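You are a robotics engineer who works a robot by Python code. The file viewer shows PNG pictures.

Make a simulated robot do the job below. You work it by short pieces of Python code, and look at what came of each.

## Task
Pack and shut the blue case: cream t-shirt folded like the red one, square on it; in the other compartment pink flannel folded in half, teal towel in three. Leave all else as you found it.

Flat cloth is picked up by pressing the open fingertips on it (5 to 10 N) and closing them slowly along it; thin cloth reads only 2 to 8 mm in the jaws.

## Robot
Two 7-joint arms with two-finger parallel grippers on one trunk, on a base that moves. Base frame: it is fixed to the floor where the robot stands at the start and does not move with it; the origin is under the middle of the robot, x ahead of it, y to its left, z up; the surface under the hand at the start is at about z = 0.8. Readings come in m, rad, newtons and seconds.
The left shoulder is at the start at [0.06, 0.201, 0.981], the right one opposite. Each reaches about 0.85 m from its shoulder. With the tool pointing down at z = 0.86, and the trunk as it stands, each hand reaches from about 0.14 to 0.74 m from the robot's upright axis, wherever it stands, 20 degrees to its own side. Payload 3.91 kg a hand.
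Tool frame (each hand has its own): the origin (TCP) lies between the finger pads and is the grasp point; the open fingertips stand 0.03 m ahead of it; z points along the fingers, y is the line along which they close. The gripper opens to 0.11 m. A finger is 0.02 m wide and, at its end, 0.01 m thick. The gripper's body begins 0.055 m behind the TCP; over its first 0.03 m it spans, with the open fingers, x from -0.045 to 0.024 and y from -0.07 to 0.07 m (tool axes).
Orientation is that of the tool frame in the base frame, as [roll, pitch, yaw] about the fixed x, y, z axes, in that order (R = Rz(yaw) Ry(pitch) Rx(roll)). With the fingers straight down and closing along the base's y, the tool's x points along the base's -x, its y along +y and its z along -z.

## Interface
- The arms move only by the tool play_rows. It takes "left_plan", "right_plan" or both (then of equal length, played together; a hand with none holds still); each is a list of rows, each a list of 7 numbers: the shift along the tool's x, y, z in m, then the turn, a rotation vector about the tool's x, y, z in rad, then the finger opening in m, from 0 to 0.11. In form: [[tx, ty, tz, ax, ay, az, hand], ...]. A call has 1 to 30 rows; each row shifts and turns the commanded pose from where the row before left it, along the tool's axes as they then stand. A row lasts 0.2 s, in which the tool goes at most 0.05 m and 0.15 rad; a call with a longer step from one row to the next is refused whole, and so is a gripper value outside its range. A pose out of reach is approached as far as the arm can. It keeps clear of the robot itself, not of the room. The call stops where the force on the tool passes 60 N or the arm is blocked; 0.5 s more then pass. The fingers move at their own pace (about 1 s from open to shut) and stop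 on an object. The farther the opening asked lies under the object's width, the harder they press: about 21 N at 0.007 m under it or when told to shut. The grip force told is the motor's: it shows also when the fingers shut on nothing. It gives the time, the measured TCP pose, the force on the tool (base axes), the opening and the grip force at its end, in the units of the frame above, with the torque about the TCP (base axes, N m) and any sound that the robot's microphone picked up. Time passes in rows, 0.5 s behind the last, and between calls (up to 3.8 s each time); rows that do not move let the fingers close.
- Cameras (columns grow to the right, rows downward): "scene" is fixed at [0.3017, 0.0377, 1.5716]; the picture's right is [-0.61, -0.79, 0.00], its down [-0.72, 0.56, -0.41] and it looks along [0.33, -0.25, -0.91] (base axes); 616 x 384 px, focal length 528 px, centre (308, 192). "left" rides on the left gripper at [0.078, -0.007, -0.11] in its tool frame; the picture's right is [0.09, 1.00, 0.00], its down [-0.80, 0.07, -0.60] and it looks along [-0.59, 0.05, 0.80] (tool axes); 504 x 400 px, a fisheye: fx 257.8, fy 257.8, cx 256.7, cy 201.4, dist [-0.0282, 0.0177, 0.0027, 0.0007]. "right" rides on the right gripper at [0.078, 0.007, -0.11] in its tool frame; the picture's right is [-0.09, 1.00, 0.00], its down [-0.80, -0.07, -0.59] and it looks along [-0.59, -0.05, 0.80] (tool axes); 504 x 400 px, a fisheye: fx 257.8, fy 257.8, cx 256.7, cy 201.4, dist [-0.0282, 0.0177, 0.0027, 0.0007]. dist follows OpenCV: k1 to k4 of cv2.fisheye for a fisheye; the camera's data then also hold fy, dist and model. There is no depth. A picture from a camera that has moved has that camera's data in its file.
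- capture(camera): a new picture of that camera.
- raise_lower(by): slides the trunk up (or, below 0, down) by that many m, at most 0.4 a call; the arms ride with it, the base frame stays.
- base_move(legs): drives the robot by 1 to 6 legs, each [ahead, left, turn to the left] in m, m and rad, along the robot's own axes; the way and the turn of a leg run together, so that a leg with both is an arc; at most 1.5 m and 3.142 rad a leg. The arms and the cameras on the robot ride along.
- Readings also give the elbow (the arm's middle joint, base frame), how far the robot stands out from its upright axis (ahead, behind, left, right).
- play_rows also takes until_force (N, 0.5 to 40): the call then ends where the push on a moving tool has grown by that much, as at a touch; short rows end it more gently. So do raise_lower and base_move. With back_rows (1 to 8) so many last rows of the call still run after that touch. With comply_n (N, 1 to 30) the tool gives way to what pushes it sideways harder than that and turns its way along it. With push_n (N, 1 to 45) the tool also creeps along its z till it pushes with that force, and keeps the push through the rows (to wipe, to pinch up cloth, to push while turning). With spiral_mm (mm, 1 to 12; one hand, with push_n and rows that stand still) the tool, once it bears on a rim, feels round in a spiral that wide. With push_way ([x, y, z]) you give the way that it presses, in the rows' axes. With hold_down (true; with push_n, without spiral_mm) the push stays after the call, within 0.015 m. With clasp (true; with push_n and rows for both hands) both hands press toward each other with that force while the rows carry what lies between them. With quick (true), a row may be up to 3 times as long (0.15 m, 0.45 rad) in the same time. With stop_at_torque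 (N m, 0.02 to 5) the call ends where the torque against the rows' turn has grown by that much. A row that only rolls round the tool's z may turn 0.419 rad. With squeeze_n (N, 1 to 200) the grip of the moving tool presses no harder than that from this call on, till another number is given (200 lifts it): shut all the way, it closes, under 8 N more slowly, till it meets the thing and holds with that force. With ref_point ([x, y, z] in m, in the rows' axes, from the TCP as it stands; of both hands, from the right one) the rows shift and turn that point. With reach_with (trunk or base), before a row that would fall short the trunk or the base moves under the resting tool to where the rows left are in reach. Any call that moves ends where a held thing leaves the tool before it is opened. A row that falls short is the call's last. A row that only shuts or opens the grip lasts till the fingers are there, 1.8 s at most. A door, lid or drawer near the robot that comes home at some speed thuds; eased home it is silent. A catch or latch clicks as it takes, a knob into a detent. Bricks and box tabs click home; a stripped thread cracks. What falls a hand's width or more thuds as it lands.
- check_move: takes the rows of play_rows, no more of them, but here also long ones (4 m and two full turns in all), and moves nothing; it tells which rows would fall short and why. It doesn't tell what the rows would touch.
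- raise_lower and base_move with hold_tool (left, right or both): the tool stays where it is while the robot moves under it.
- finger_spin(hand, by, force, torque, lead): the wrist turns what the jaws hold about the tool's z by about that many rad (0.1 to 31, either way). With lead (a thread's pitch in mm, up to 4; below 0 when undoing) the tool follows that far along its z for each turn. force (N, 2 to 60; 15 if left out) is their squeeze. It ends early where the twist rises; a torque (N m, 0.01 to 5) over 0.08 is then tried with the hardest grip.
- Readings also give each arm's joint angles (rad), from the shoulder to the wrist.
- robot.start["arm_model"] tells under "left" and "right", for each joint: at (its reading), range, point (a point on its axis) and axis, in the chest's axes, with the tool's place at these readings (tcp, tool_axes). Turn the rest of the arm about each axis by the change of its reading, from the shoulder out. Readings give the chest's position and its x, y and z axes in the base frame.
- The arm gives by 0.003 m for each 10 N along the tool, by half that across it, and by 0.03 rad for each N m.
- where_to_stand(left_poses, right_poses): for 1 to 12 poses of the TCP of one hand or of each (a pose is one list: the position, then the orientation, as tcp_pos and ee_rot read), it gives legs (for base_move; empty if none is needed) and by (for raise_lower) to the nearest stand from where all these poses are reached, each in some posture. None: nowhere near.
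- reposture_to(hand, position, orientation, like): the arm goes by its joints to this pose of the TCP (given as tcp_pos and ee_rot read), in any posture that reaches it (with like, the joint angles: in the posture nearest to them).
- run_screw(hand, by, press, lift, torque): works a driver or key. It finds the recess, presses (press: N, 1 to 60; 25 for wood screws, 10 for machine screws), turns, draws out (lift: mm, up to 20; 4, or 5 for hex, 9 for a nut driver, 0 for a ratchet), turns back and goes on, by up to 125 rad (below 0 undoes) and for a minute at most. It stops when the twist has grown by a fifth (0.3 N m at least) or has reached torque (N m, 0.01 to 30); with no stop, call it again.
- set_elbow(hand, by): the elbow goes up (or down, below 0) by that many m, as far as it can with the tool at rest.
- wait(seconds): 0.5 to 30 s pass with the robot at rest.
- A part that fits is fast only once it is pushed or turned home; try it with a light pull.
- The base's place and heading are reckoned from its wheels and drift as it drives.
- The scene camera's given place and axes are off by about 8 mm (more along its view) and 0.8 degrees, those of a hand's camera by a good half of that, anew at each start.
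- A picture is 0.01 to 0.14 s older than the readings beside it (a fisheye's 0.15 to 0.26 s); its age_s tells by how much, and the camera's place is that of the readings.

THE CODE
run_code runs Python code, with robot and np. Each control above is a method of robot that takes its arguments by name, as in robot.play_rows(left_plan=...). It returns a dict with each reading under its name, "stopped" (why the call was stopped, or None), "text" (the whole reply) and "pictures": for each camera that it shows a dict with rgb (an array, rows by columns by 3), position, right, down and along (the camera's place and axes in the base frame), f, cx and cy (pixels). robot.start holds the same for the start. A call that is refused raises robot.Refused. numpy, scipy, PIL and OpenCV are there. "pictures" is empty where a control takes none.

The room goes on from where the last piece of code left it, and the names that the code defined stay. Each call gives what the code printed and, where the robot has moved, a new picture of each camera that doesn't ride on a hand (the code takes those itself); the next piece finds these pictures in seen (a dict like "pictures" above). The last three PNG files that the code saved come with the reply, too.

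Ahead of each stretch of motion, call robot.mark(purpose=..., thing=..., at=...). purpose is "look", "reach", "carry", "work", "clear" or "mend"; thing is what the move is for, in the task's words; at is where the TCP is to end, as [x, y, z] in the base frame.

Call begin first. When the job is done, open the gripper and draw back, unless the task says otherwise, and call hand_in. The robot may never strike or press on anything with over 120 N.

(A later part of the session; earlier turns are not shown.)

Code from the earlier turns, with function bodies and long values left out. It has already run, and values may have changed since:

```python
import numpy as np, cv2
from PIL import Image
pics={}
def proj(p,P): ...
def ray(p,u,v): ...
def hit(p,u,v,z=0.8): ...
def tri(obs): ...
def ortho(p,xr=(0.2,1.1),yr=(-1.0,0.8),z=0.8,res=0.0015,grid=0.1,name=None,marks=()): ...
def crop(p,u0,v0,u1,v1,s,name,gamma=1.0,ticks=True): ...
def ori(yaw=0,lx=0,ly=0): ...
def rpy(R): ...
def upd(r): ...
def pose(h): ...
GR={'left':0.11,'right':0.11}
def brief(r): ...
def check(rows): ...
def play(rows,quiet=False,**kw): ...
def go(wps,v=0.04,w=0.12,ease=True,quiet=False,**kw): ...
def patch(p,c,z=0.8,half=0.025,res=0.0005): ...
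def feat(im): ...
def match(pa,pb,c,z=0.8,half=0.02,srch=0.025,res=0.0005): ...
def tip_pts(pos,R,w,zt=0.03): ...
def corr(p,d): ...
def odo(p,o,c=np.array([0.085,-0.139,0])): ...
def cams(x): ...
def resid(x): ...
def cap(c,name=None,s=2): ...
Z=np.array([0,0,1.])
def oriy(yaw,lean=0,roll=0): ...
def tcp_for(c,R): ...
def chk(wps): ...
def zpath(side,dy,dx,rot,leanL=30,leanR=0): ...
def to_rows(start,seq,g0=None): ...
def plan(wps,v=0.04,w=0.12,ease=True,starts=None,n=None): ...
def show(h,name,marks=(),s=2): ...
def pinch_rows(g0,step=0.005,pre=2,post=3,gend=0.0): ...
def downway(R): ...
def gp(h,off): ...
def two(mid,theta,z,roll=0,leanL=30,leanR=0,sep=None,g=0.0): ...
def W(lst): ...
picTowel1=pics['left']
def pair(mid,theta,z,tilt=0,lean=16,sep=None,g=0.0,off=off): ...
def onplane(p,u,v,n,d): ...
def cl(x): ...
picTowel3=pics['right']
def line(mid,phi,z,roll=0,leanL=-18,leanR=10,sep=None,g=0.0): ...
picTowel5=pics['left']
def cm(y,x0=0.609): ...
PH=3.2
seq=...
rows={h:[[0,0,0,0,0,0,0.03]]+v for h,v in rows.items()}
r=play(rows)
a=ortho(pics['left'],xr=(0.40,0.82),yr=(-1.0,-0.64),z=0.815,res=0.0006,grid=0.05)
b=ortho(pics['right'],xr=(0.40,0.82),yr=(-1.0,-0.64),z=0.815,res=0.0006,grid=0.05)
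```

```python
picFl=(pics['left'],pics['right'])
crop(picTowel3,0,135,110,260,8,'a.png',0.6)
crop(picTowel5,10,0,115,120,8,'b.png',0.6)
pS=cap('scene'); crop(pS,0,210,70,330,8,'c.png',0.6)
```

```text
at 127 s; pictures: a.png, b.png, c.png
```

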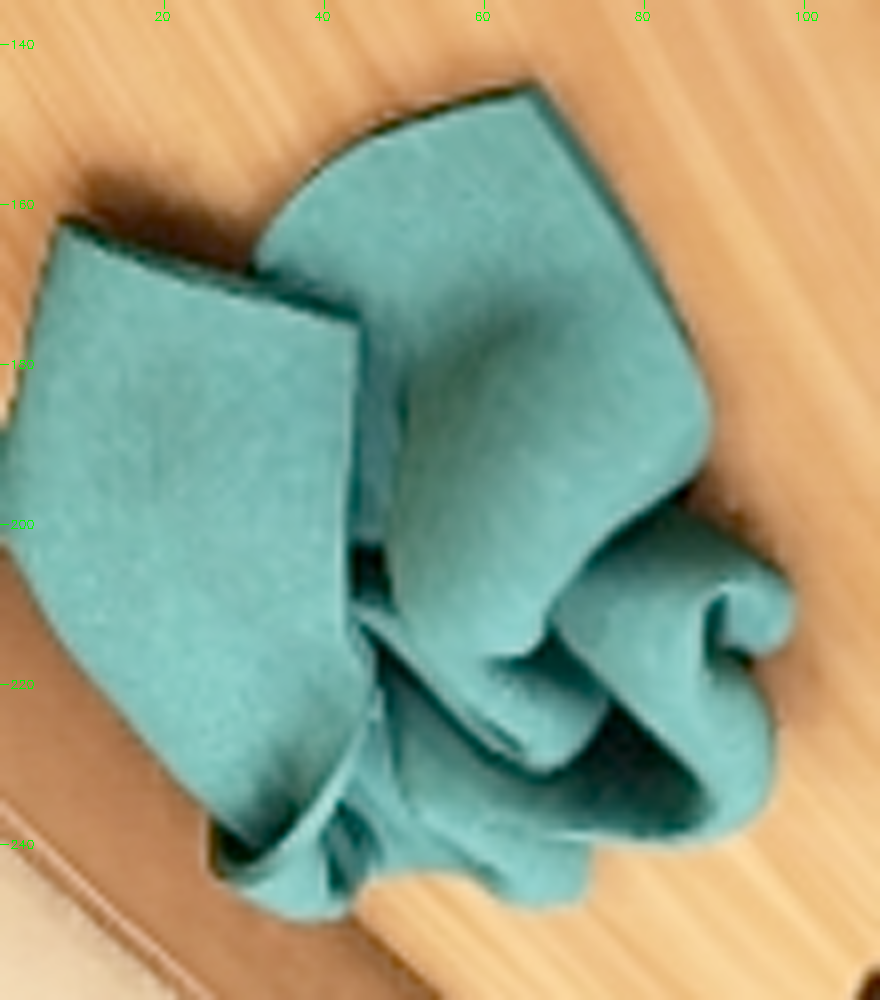

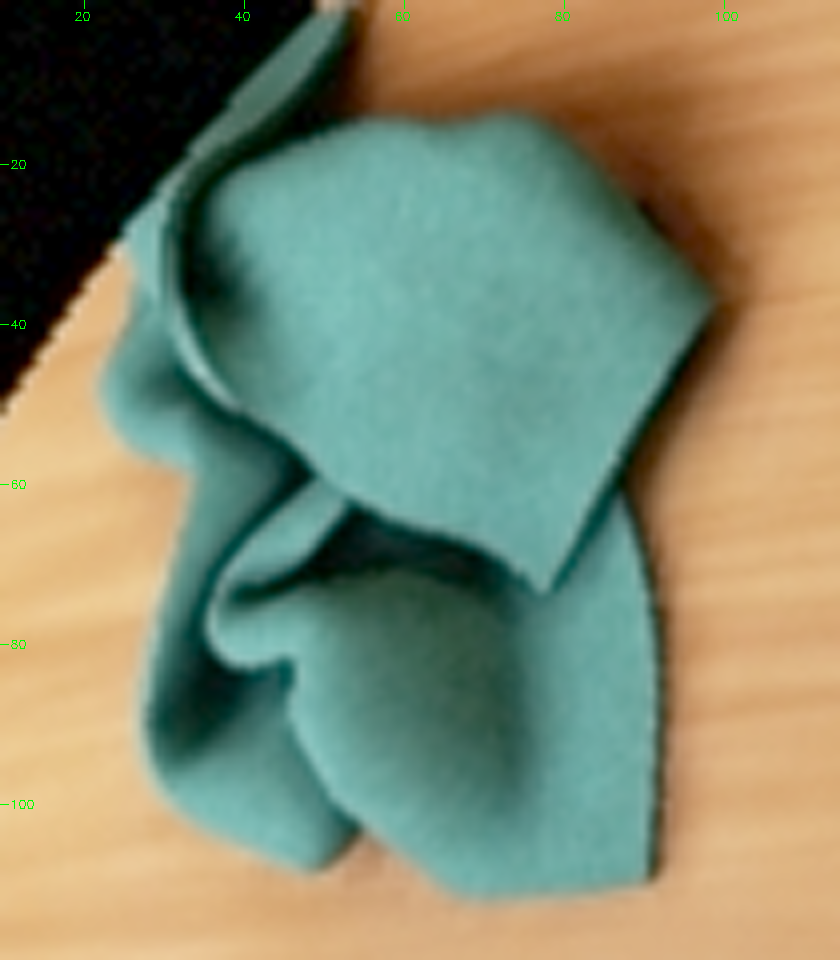

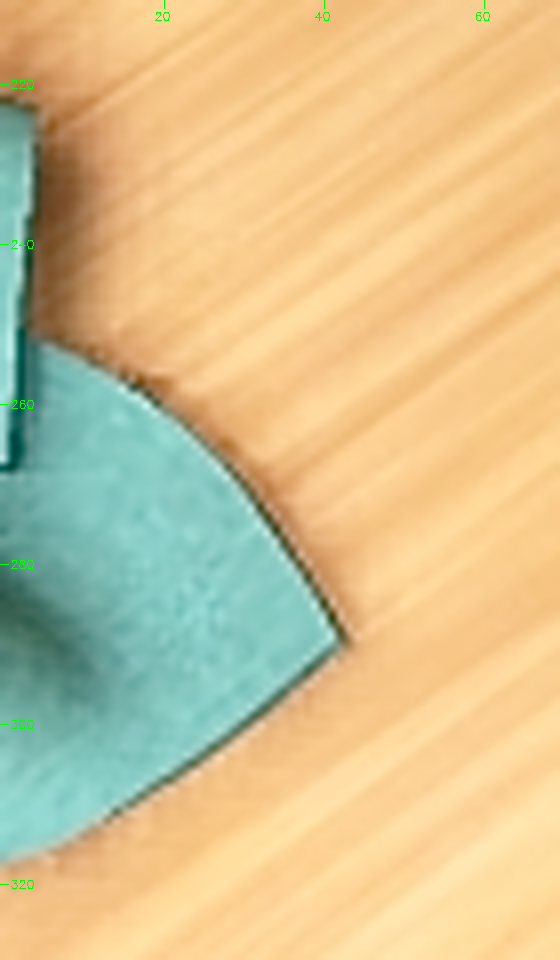

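```python
print('A',tri([(picTowel3,66,145.5),(picTowel5,90.5,109),(picTowel1,200.5,57.5)]))
print('B',tri([(picTowel3,44,174.5),(picTowel5,77.5,73),(picTowel1,171,71.5)]))
print('fold',tri([(picTowel3,7,162),(picTowel5,98.5,37),(picTowel1,141.5,60.5)]))
print('C',tri([(picTowel5,52,0.5),(picTowel1,120.5,103.5)]))
print('curl',tri([(picTowel3,38,238),(picTowel5,31,30),(picTowel1,141,116)]))
robot.mark(purpose='reach',thing='teal towel',at=[0.73,0.08,1.03])
r=upd(robot.base_move(legs=[[0.06,0.86,0.0]])); brief(r); print(r['stands out'])
show('left','l.png'); show('right','r.png');
```

```text
A (array([0.68596396, 0.23542284, 0.79917488]), array([0.0007, 0.0035, 0.0028]))
B (array([0.75086788, 0.27076409, 0.80466798]), array([0.0001, 0.0035, 0.0036]))
fold (array([0.8132849 , 0.23634304, 0.80691598]), array([0.001 , 0.0049, 0.0039]))
C (array([0.90946741, 0.38061407, 0.80012764]), array([0.0029, 0.0029]))
curl (array([0.83693292, 0.38043056, 0.83888053]), array([0.0041, 0.0027, 0.0067]))
t 131.5 stopped None base [0.1479, 0.1043, 0.008] chestz 1.1307
  left [0.7343 0.044  1.0338] z [ 0.3   0.02 -0.95] y [ 0.05 -1.    0.  ] F [0.0, 0.4, 0.6] w 0.0499 gf 0.0 q [-0.43  1.01  0.22  1.18 -0.79  1.03 -2.15]
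  right [0.5266 0.0321 1.0336] z [ 0.17  0.01 -0.99] y [-0.06  1.    0.  ] F [0.2, 0.0, -0.5] w 0.0494 gf 0.0 q [-0.85  0.46 -0.41  2.09 -0.34  0.66  0.67]
[0.646, 0.287, 0.293, 0.3]
at 131 s; pictures: scene, l.png, r.png
```

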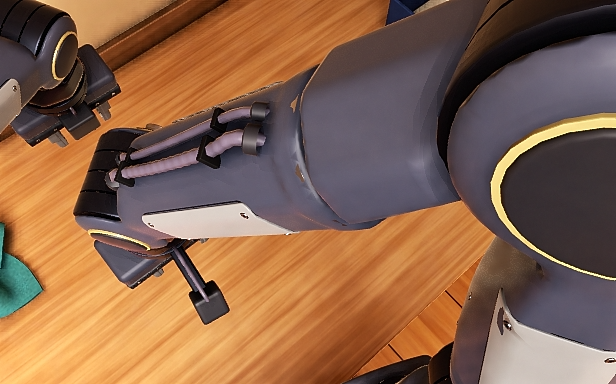

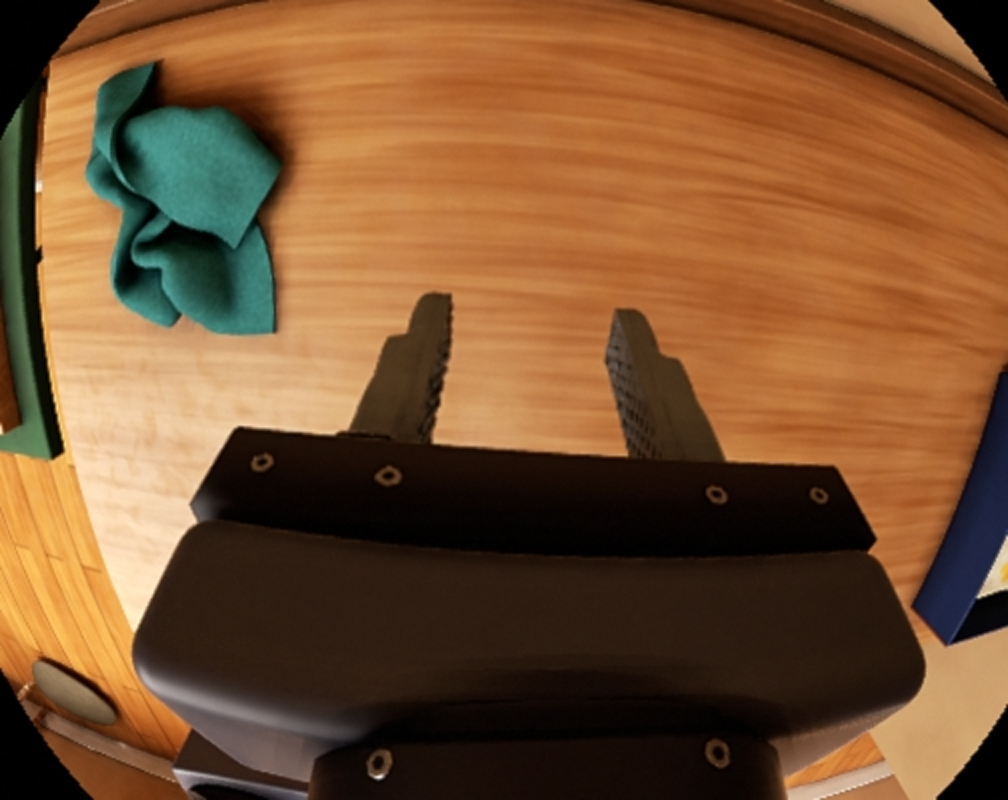

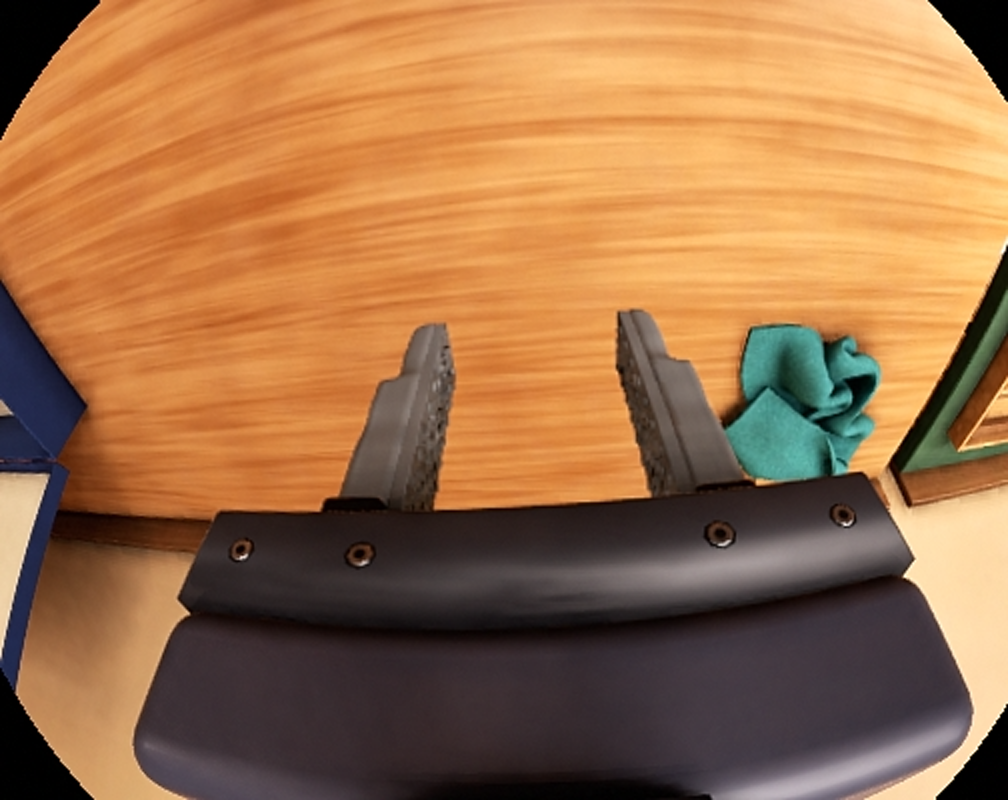

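```python
pl,pr_=pics['left'],pics['right']; picT7,picT8=pl,pr_
crop(pl,35,20,155,180,6,'a.png',0.6); crop(pr_,355,150,450,245,9,'b.png',0.6)
print('A',tri([(pl,137.5,165.5),(pr_,374.5,163)]))
print('B',tri([(pl,117.5,123.5),(pr_,384,193.5)]))
print('fold',tri([(pl,141,81.5),(pr_,362,217)]))
print('C',hit(pl,78.5,30.5,0.803))
print('case FLb',tri([(pl,502,187),(pr_,43,202.5)]),hit(pr_,43,202.5,0.8),'NLb',hit(pl,456,303,0.8))
ortho(pl,xr=(0.62,0.98),yr=(0.12,0.52),z=0.81,res=0.0004,grid=0.02,name='c.png');
```

```text
A (array([0.68144524, 0.22472702, 0.79704599]), array([0.0011, 0.0011]))
B (array([0.74549129, 0.26042773, 0.80673575]), array([0.0025, 0.0025]))
fold (array([0.80889886, 0.22844546, 0.80902098]), array([0.0052, 0.0052]))
C [0.90370675 0.36220657 0.803     ]
case FLb (array([ 0.75443821, -0.49188244,  0.80542223]), array([0.0054, 0.0054])) [ 0.75546879 -0.49040797  0.8       ] NLb [ 0.43719685 -0.52317284  0.8       ]
at 131 s; pictures: a.png, b.png, c.png
```

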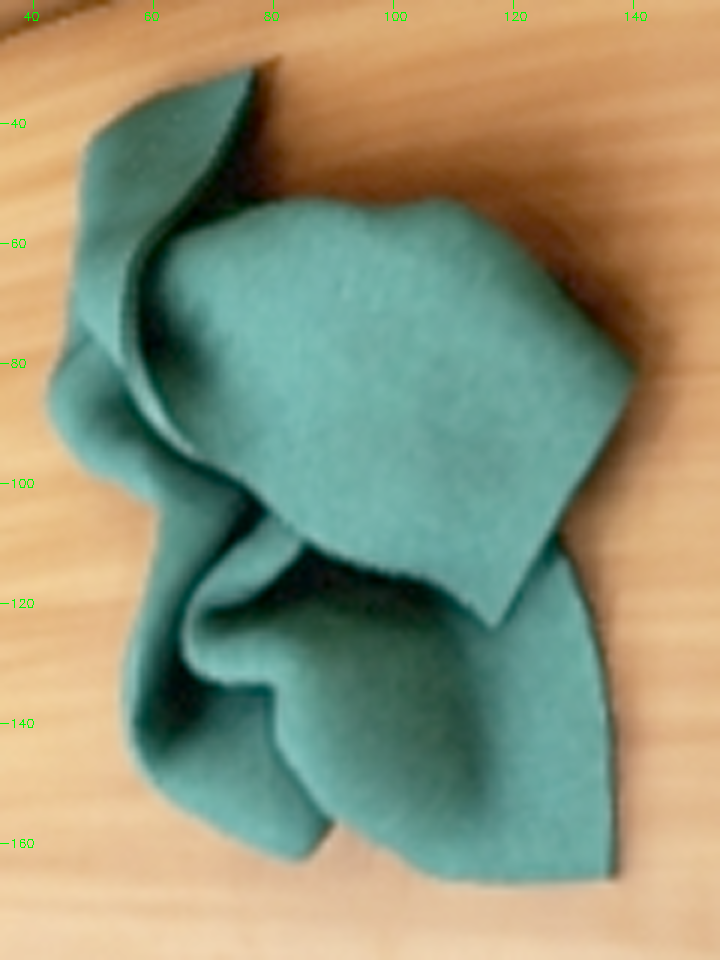

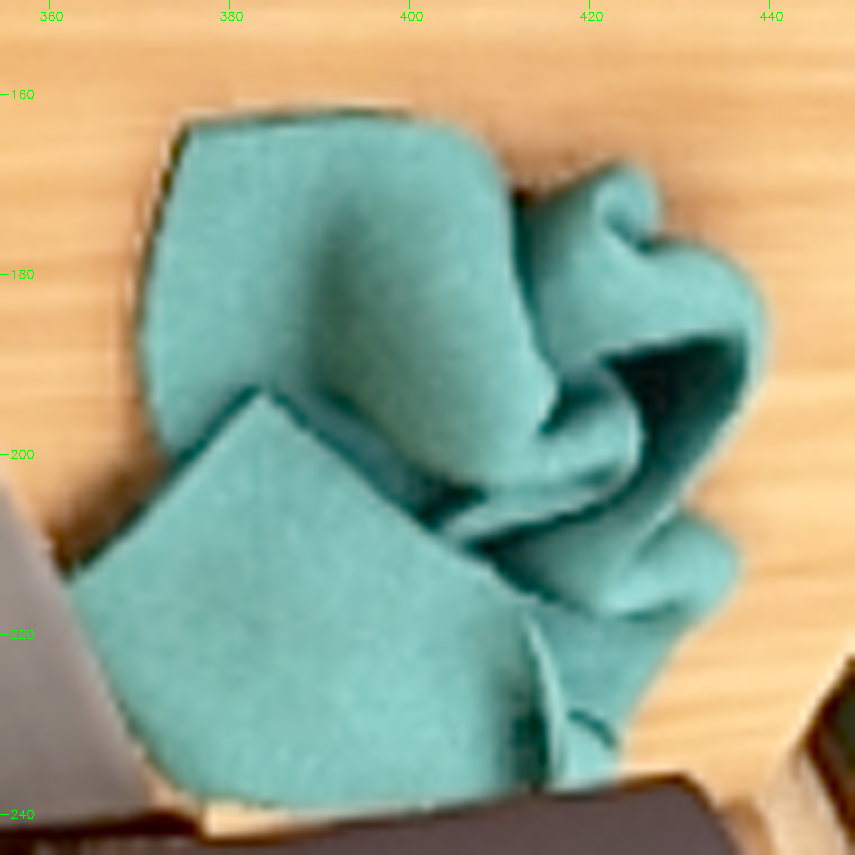

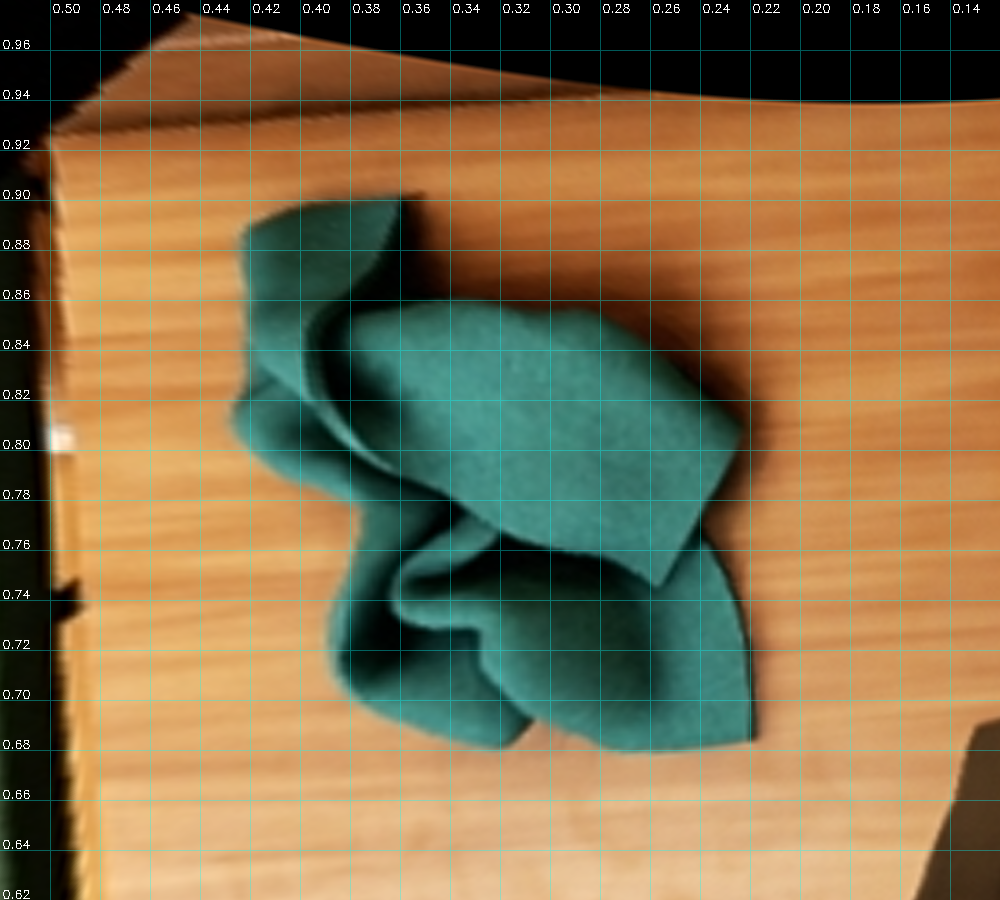

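```python
RL=oriy(-165,-30); RR=oriy(93,15)
cC=np.array([0.882,0.385,0.803]); cA=np.array([0.712,0.231,0.803])
pL=tcp_for(cC,RL); pR=tcp_for(cA,RR); print(pL,pR)
wl=[([0.80,0.26,1.01],oriy(-170,-25),0.05),(pL+0.09*Z-[0.01,0,0],RL,0.05)]; wr=[([0.62,0.12,1.0],oriy(50,12),0.045),(pR+0.09*Z,RR,0.04)]
rows=plan({'left':wl,'right':wr},w=0.13); check(rows)
chk({'left':wl+[(pL,RL,0.05)],'right':wr+[(pR,RR,0.04)]});
```

```text
[0.87587628 0.38335915 0.83398076] [0.71190084 0.23289209 0.83456597]
check(14 rows): every row is in reach
every row is in reach
at 131 s; pictures: scene
```

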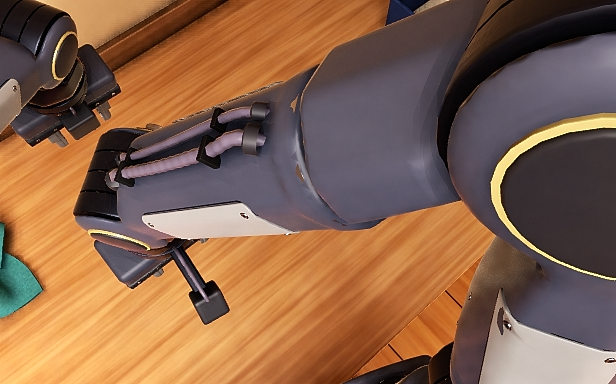

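```python
robot.mark(purpose='reach',thing='teal towel',at=pL.tolist())
r=play(rows)
show('left','l.png',[cC]); show('right','r.png',[cA])
pl,pr_=pics['left'],pics['right']; picT9,picT10=pl,pr_
a=ortho(pl,xr=(0.64,0.96),yr=(0.18,0.48),z=0.806,res=0.0005,grid=0.02,marks=[cC,cA])
b=ortho(pr_,xr=(0.64,0.96),yr=(0.18,0.48),z=0.806,res=0.0005,grid=0.02,marks=[cC,cA])
Image.fromarray((255*(np.hstack([a,b])/255.)**0.7).astype(np.uint8)).save('a.png')
```

```text
t 134.7 stopped None base [0.1479, 0.1041, 0.008] chestz 1.1286
  left [0.8654 0.3859 0.9233] z [ 0.48  0.13 -0.87] y [ 0.26 -0.96  0.  ] F [0.4, 0.3, 0.7] w 0.0499 gf 0.1 q [ 0.16  1.08  0.1   1.07 -0.9   0.57 -2.43]
  right [0.7122 0.2338 0.9235] z [-0.02  0.25 -0.97] y [-1.   -0.05  0.  ] F [-0.2, 1.3, -0.5] w 0.0396 gf 0.1 q [-0.36  1.3   0.26  0.96 -0.41  0.98 -0.93]
  > left joints allow a turn about the tool's z of: [0.698, -6.283]
  > right joints allow a turn about the tool's z of: [4.538, -2.269]
at 135 s; pictures: scene, l.png, r.png, a.png
```

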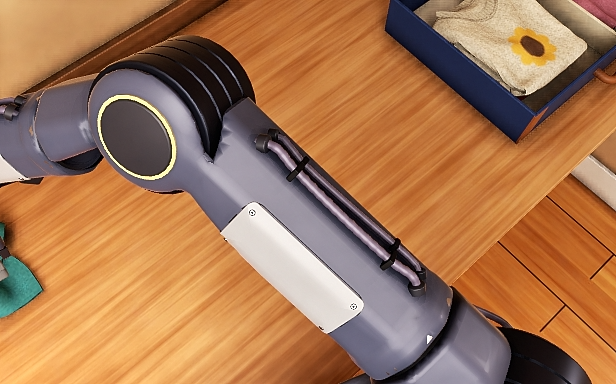

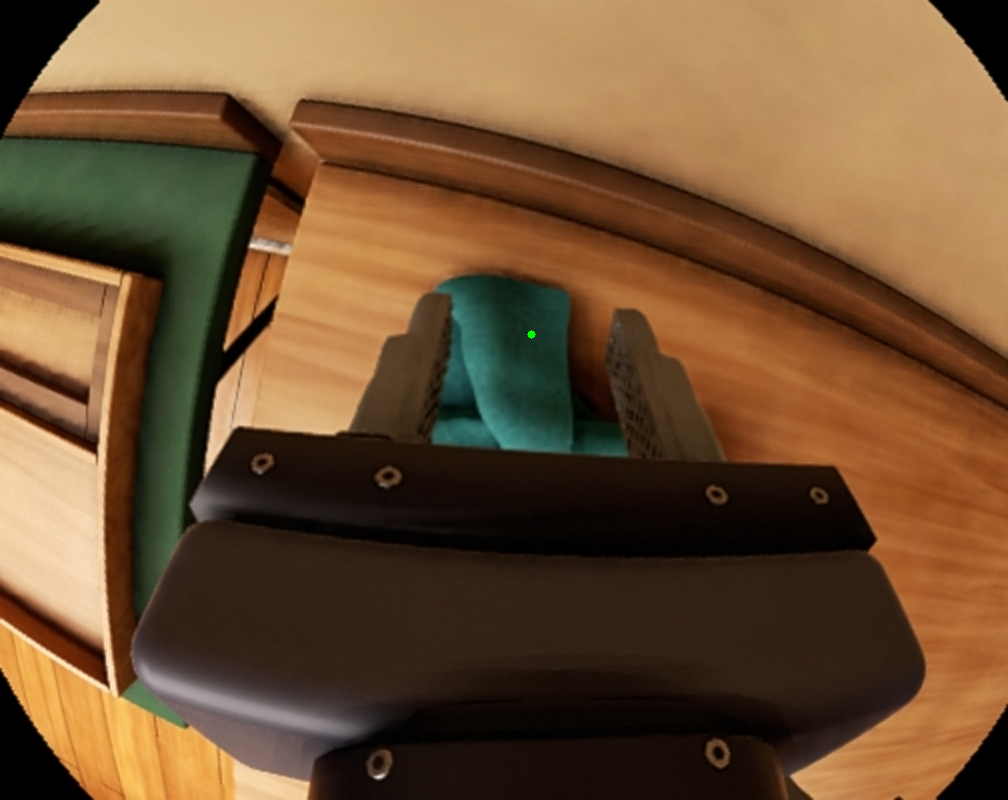

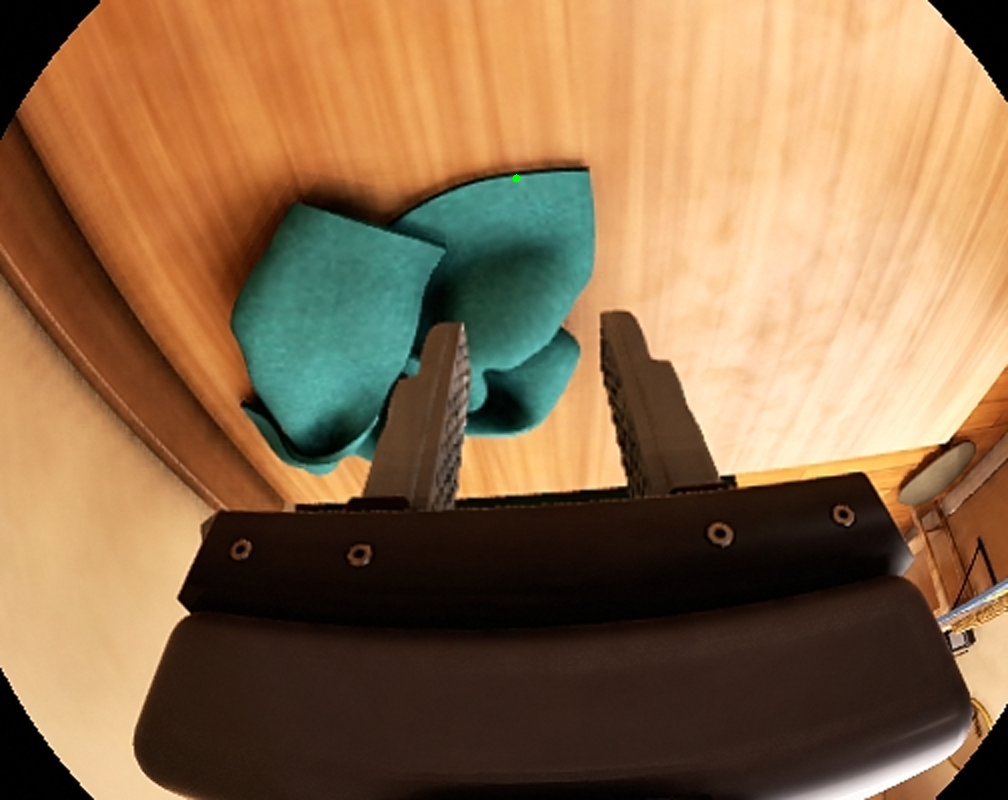

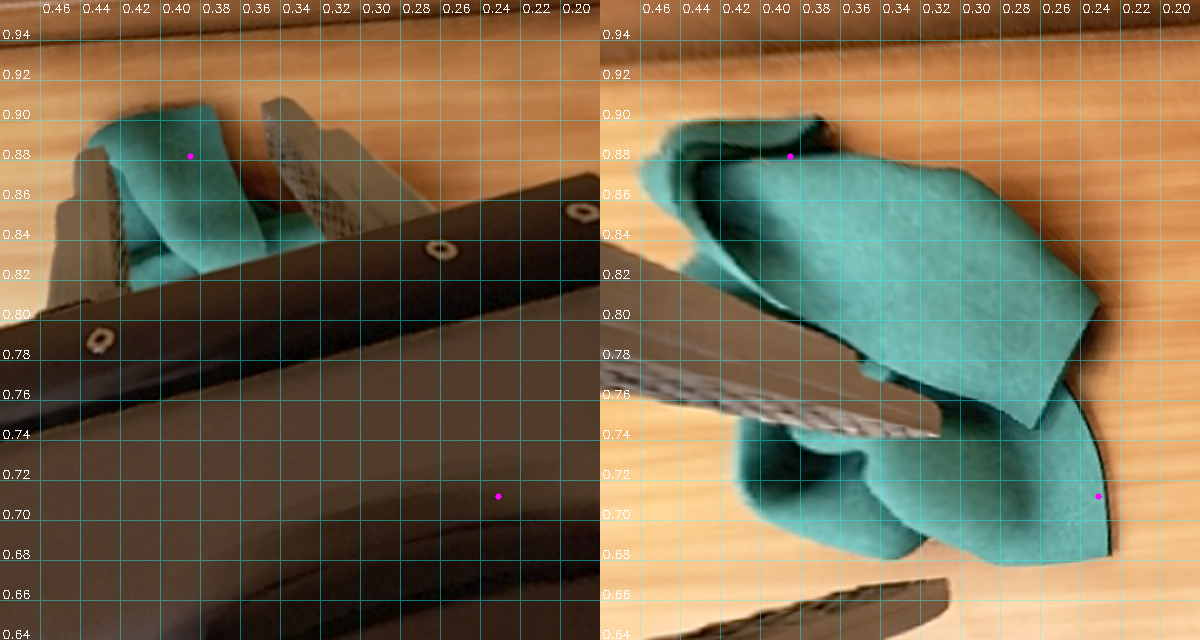

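```python
RL=oriy(-168,-30); RR=oriy(95,12)
cC=np.array([0.886,0.388,0.803]); cA=np.array([0.708,0.233,0.804])
pL=tcp_for(cC,RL); pR=tcp_for(cA,RR)
robot.mark(purpose='reach',thing='teal towel',at=pL.tolist())
r=go({'left':[(pL+0.002*Z,RL,0.04)],'right':[(pR+0.001*Z,RR,0.038)]},v=0.016,ease=True)
show('left','a.png',[cC])
pr=pinch_rows(0.039,step=0.0065,pre=2,post=2)
r=play({'left':pr,'right':pr},push_n=6)
show('left','l.png'); show('right','r.png');
```

```text
t 136.5 stopped None base [0.1479, 0.1042, 0.008] chestz 1.1288
  left [0.8806 0.3858 0.8363] z [ 0.49  0.11 -0.87] y [ 0.21 -0.98 -0.  ] F [0.0, -0.3, 2.4] w 0.0397 gf 0.4 q [ 0.21  1.29  0.1   0.9  -0.93  0.49 -2.51]
  right [0.7078 0.2376 0.8349] z [-0.01  0.22 -0.98] y [-1.   -0.09 -0.  ] F [0.1, 1.0, 1.8] w 0.0396 gf 0.1 q [-0.35  1.48  0.22  0.89 -0.44  0.88 -0.97]
  > left joints allow a turn about the tool's z of: [0.524, -6.283]
  > right joints allow a turn about the tool's z of: [4.538, -2.269]
t 144.7 stopped None base [0.1479, 0.1041, 0.008] chestz 1.1307
  left [0.8826 0.3874 0.8339] z [ 0.49  0.1  -0.86] y [ 0.2  -0.98 -0.  ] F [0.3, 1.0, 6.4] w 0.0077 gf 5.4 q [ 0.22  1.3   0.12  0.88 -0.92  0.49 -2.52]
  right [0.7071 0.2384 0.8349] z [-0.01  0.21 -0.98] y [-1.   -0.08 -0.  ] F [0.0, -0.3, 6.1] w 0.0063 gf 4.9 q [-0.36  1.48  0.22  0.88 -0.44  0.89 -0.97]
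  > left_mean force: [-0.34, 0.61, 6.36]
  > right_mean force: [0.07, -0.08, 5.82]
  > left joints allow a turn about the tool's z of: [0.524, -6.283]
  > right joints allow a turn about the tool's z of: [4.538, -2.269]
at 145 s; pictures: scene, a.png, l.png, r.png
```

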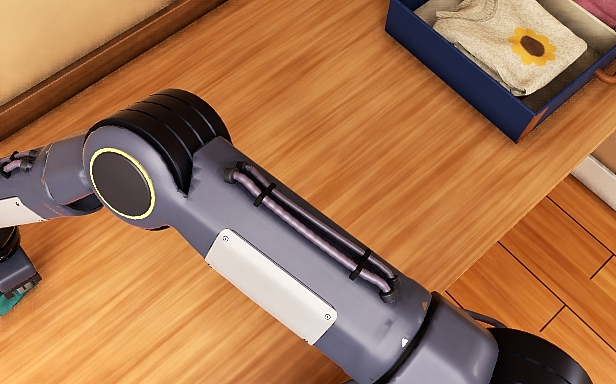

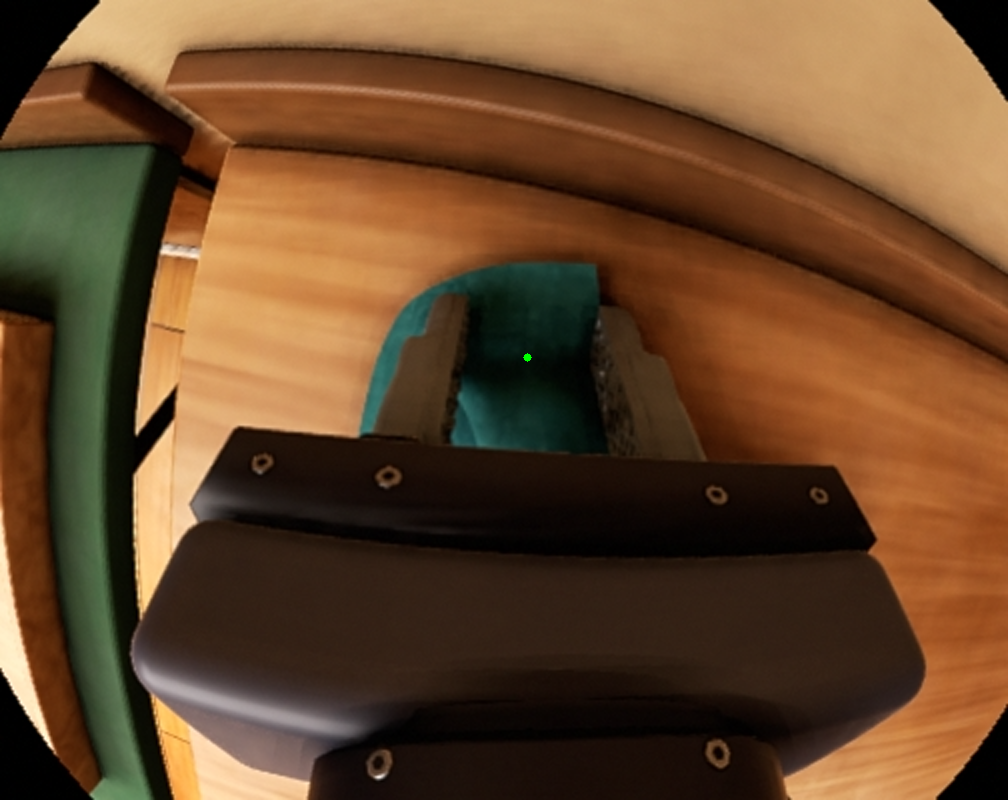

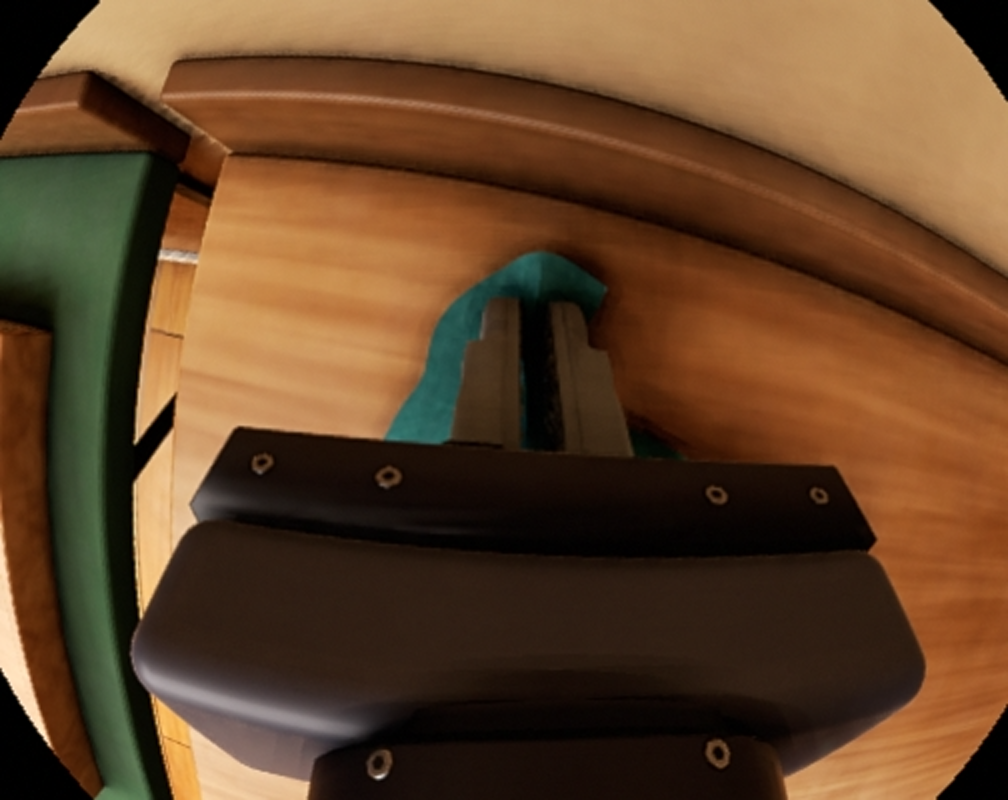

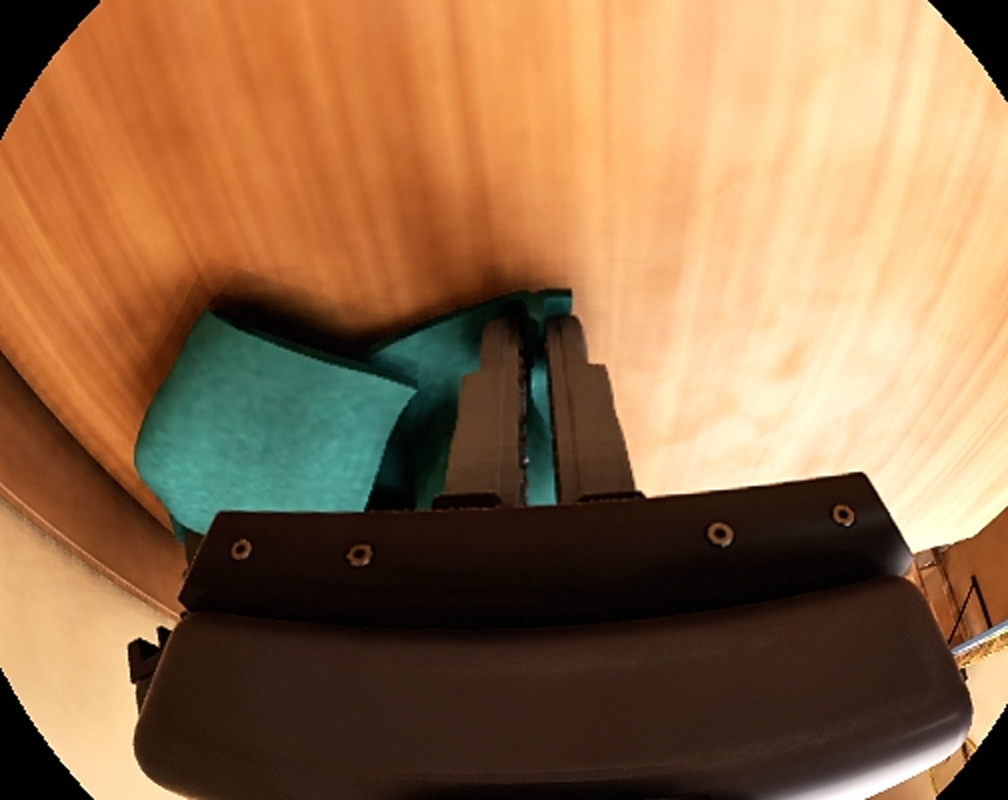

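```python
def at(c,R,g=0.0,o=np.array([0,0,0.03])): return (np.array(c,float)-R@o,R,g)
wl=[at((0.87,0.385,0.87),oriy(-165,-28)),at((0.79,0.35,1.0),oriy(-130,-12)),at((0.66,0.29,1.11),oriy(-87,10))]
wr=[at((0.69,0.21,0.87),oriy(95,12)),at((0.65,0.07,1.0),oriy(94,12)),at((0.66,-0.08,1.11),oriy(93,10))]
rows=plan({'left':wl,'right':wr},v=0.03,w=0.11); check(rows)
robot.mark(purpose='work',thing='teal towel',at=wr[-1][0].tolist())
r=play(rows)
show('left','l.png'); show('right','r.png');
```

```text
check(20 rows): every row is in reach
t 149.9 stopped None base [0.1479, 0.1041, 0.008] chestz 1.1293
  left [0.6598 0.2941 1.1373] z [ 0.01 -0.17 -0.99] y [1.   0.06 0.  ] F [0.3, -0.1, -0.7] w 0.0041 gf 20.9 q [-0.04  0.47  0.1   1.41 -0.24  1.28 -1.32]
  right [ 0.6631 -0.086   1.1368] z [-0.02  0.18 -0.98] y [-1.   -0.06  0.01] F [0.2, -0.1, -1.0] w 0.0058 gf 3.4 q [ 0.08  0.5   0.29  1.39 -0.31  1.33 -1.36]
  > left joints allow a turn about the tool's z of: [1.92, -5.236]
  > right joints allow a turn about the tool's z of: [5.236, -1.92]
at 150 s; pictures: scene, l.png, r.png
```

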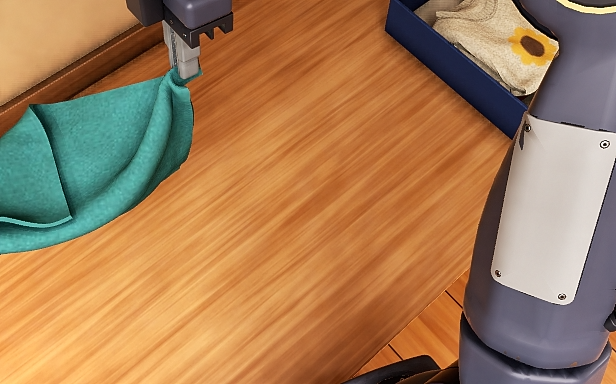

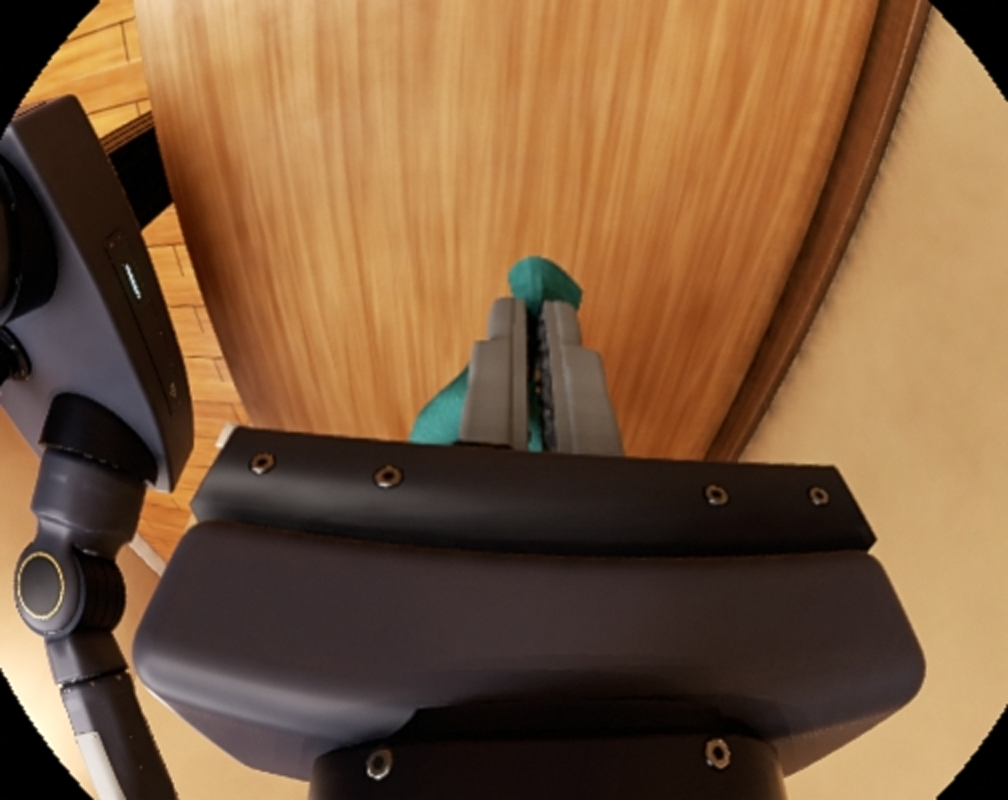

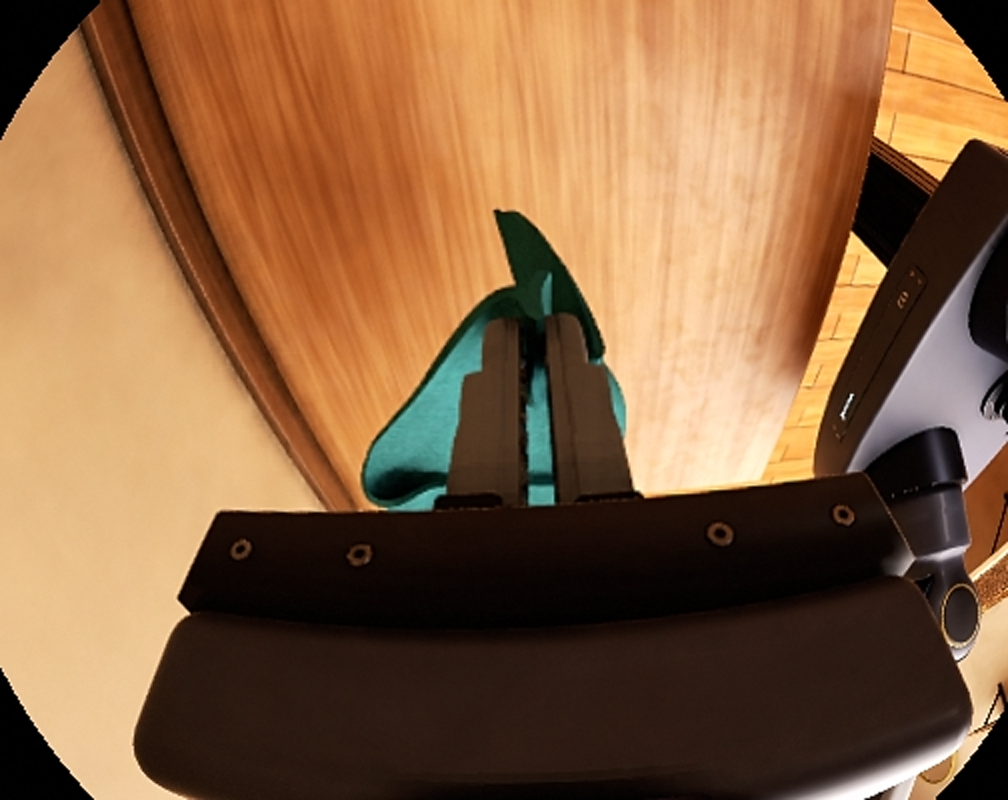

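```python
pS=cap('scene'); crop(pS,0,40,220,270,4,'a.png',0.7)
gA=gp('right',np.array([0,0,0.03])); gC=gp('left',np.array([0,0,0.03])); print(gA,gC)
d=ray(pics['right'],248,105); o=pics['right']['position']
for t in np.arange(0.28,0.46,0.02):
    P=o+t*d; print(round(t,2),P.round(3),'|AD|',np.linalg.norm(P-gA).round(3),'|CD|',np.linalg.norm(P-gC).round(3),proj(pS,P).round(0))
print('fold on far edge',tri([(pS,29,105),(pics['right'],182,240)]))
```

```text
[ 0.66260979 -0.08070824  1.10727447] [0.66012949 0.28909429 1.1077224 ]
0.28 [ 0.676 -0.061  0.972] |AD| 0.138 |CD| 0.376 [193. 131.]
0.3 [ 0.677 -0.052  0.954] |AD| 0.157 |CD| 0.375 [190. 141.]
0.32 [ 0.677 -0.043  0.936] |AD| 0.176 |CD| 0.375 [187. 150.]
0.34 [ 0.678 -0.035  0.918] |AD| 0.196 |CD| 0.376 [184. 160.]
0.36 [ 0.679 -0.026  0.9  ] |AD| 0.215 |CD| 0.378 [181. 168.]
0.38 [ 0.679 -0.018  0.882] |AD| 0.235 |CD| 0.381 [179. 177.]
0.4 [ 0.68  -0.009  0.864] |AD| 0.255 |CD| 0.386 [176. 185.]
0.42 [ 0.68  -0.     0.846] |AD| 0.274 |CD| 0.391 [174. 193.]
0.44 [0.681 0.008 0.828] |AD| 0.294 |CD| 0.397 [171. 201.]
fold on far edge (array([0.77053265, 0.0843334 , 1.04501415]), array([0.0041, 0.0041]))
at 150 s; pictures: a.png
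```

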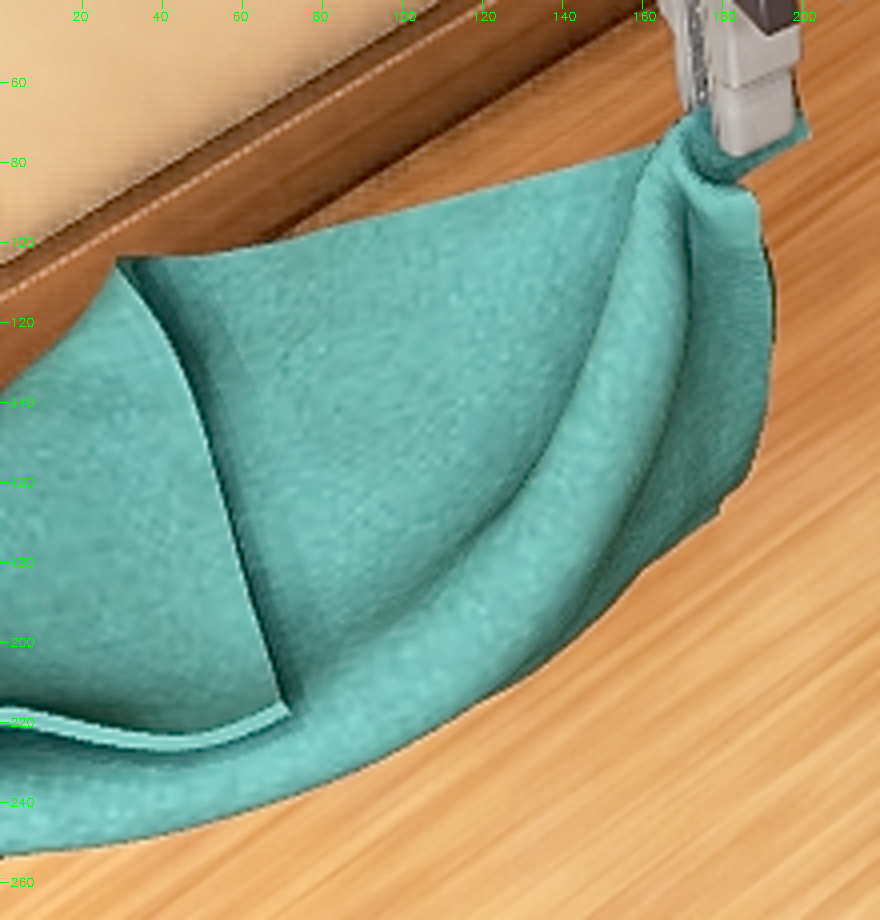

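```python
def both(x,yc,z,sep,tilt=0,th=3,lean=10):
    return pair((x,yc),th,z,tilt,lean=lean,sep=sep,off=np.array([0,0,0.03]))
seq=[both(0.53,0.07,1.06,0.385,th=1),both(0.465,0.05,1.018,0.39,th=1),both(0.50,0.05,0.998,0.39,th=1),both(0.57,0.05,0.975,0.39,th=1),both(0.65,0.05,0.915,0.39,-8,th=1),both(0.715,0.05,0.83,0.39,-15,th=1)]
rows=plan(W(seq),v=0.025,w=0.1); check(rows)
robot.mark(purpose='work',thing='teal towel',at=seq[-1][1][0].tolist())
r=play(rows)
show('left','l.png'); show('right','r.png');
```

```text
check(26 rows): every row is in reach
t 156.1 stopped None base [0.1479, 0.1041, 0.008] chestz 1.13
  left [0.7194 0.2476 0.8564] z [-0.25 -0.18 -0.95] y [ 0.97  0.02 -0.26] F [0.1, 1.1, -0.6] w 0.0041 gf 20.7 q [ 0.06  1.21  0.09  1.04 -0.27  1.16 -1.35]
  right [ 0.7267 -0.1505  0.8574] z [-0.25  0.16 -0.95] y [-0.97 -0.01  0.25] F [0.2, 0.2, -0.3] w 0.0058 gf 3.4 q [ 0.24  1.19  0.12  0.95 -0.35  1.24 -1.54]
  > left joints allow a turn about the tool's z of: [1.92, -4.887]
  > right joints allow a turn about the tool's z of: [5.061, -1.571]
at 156 s; pictures: scene, l.png, r.png
```

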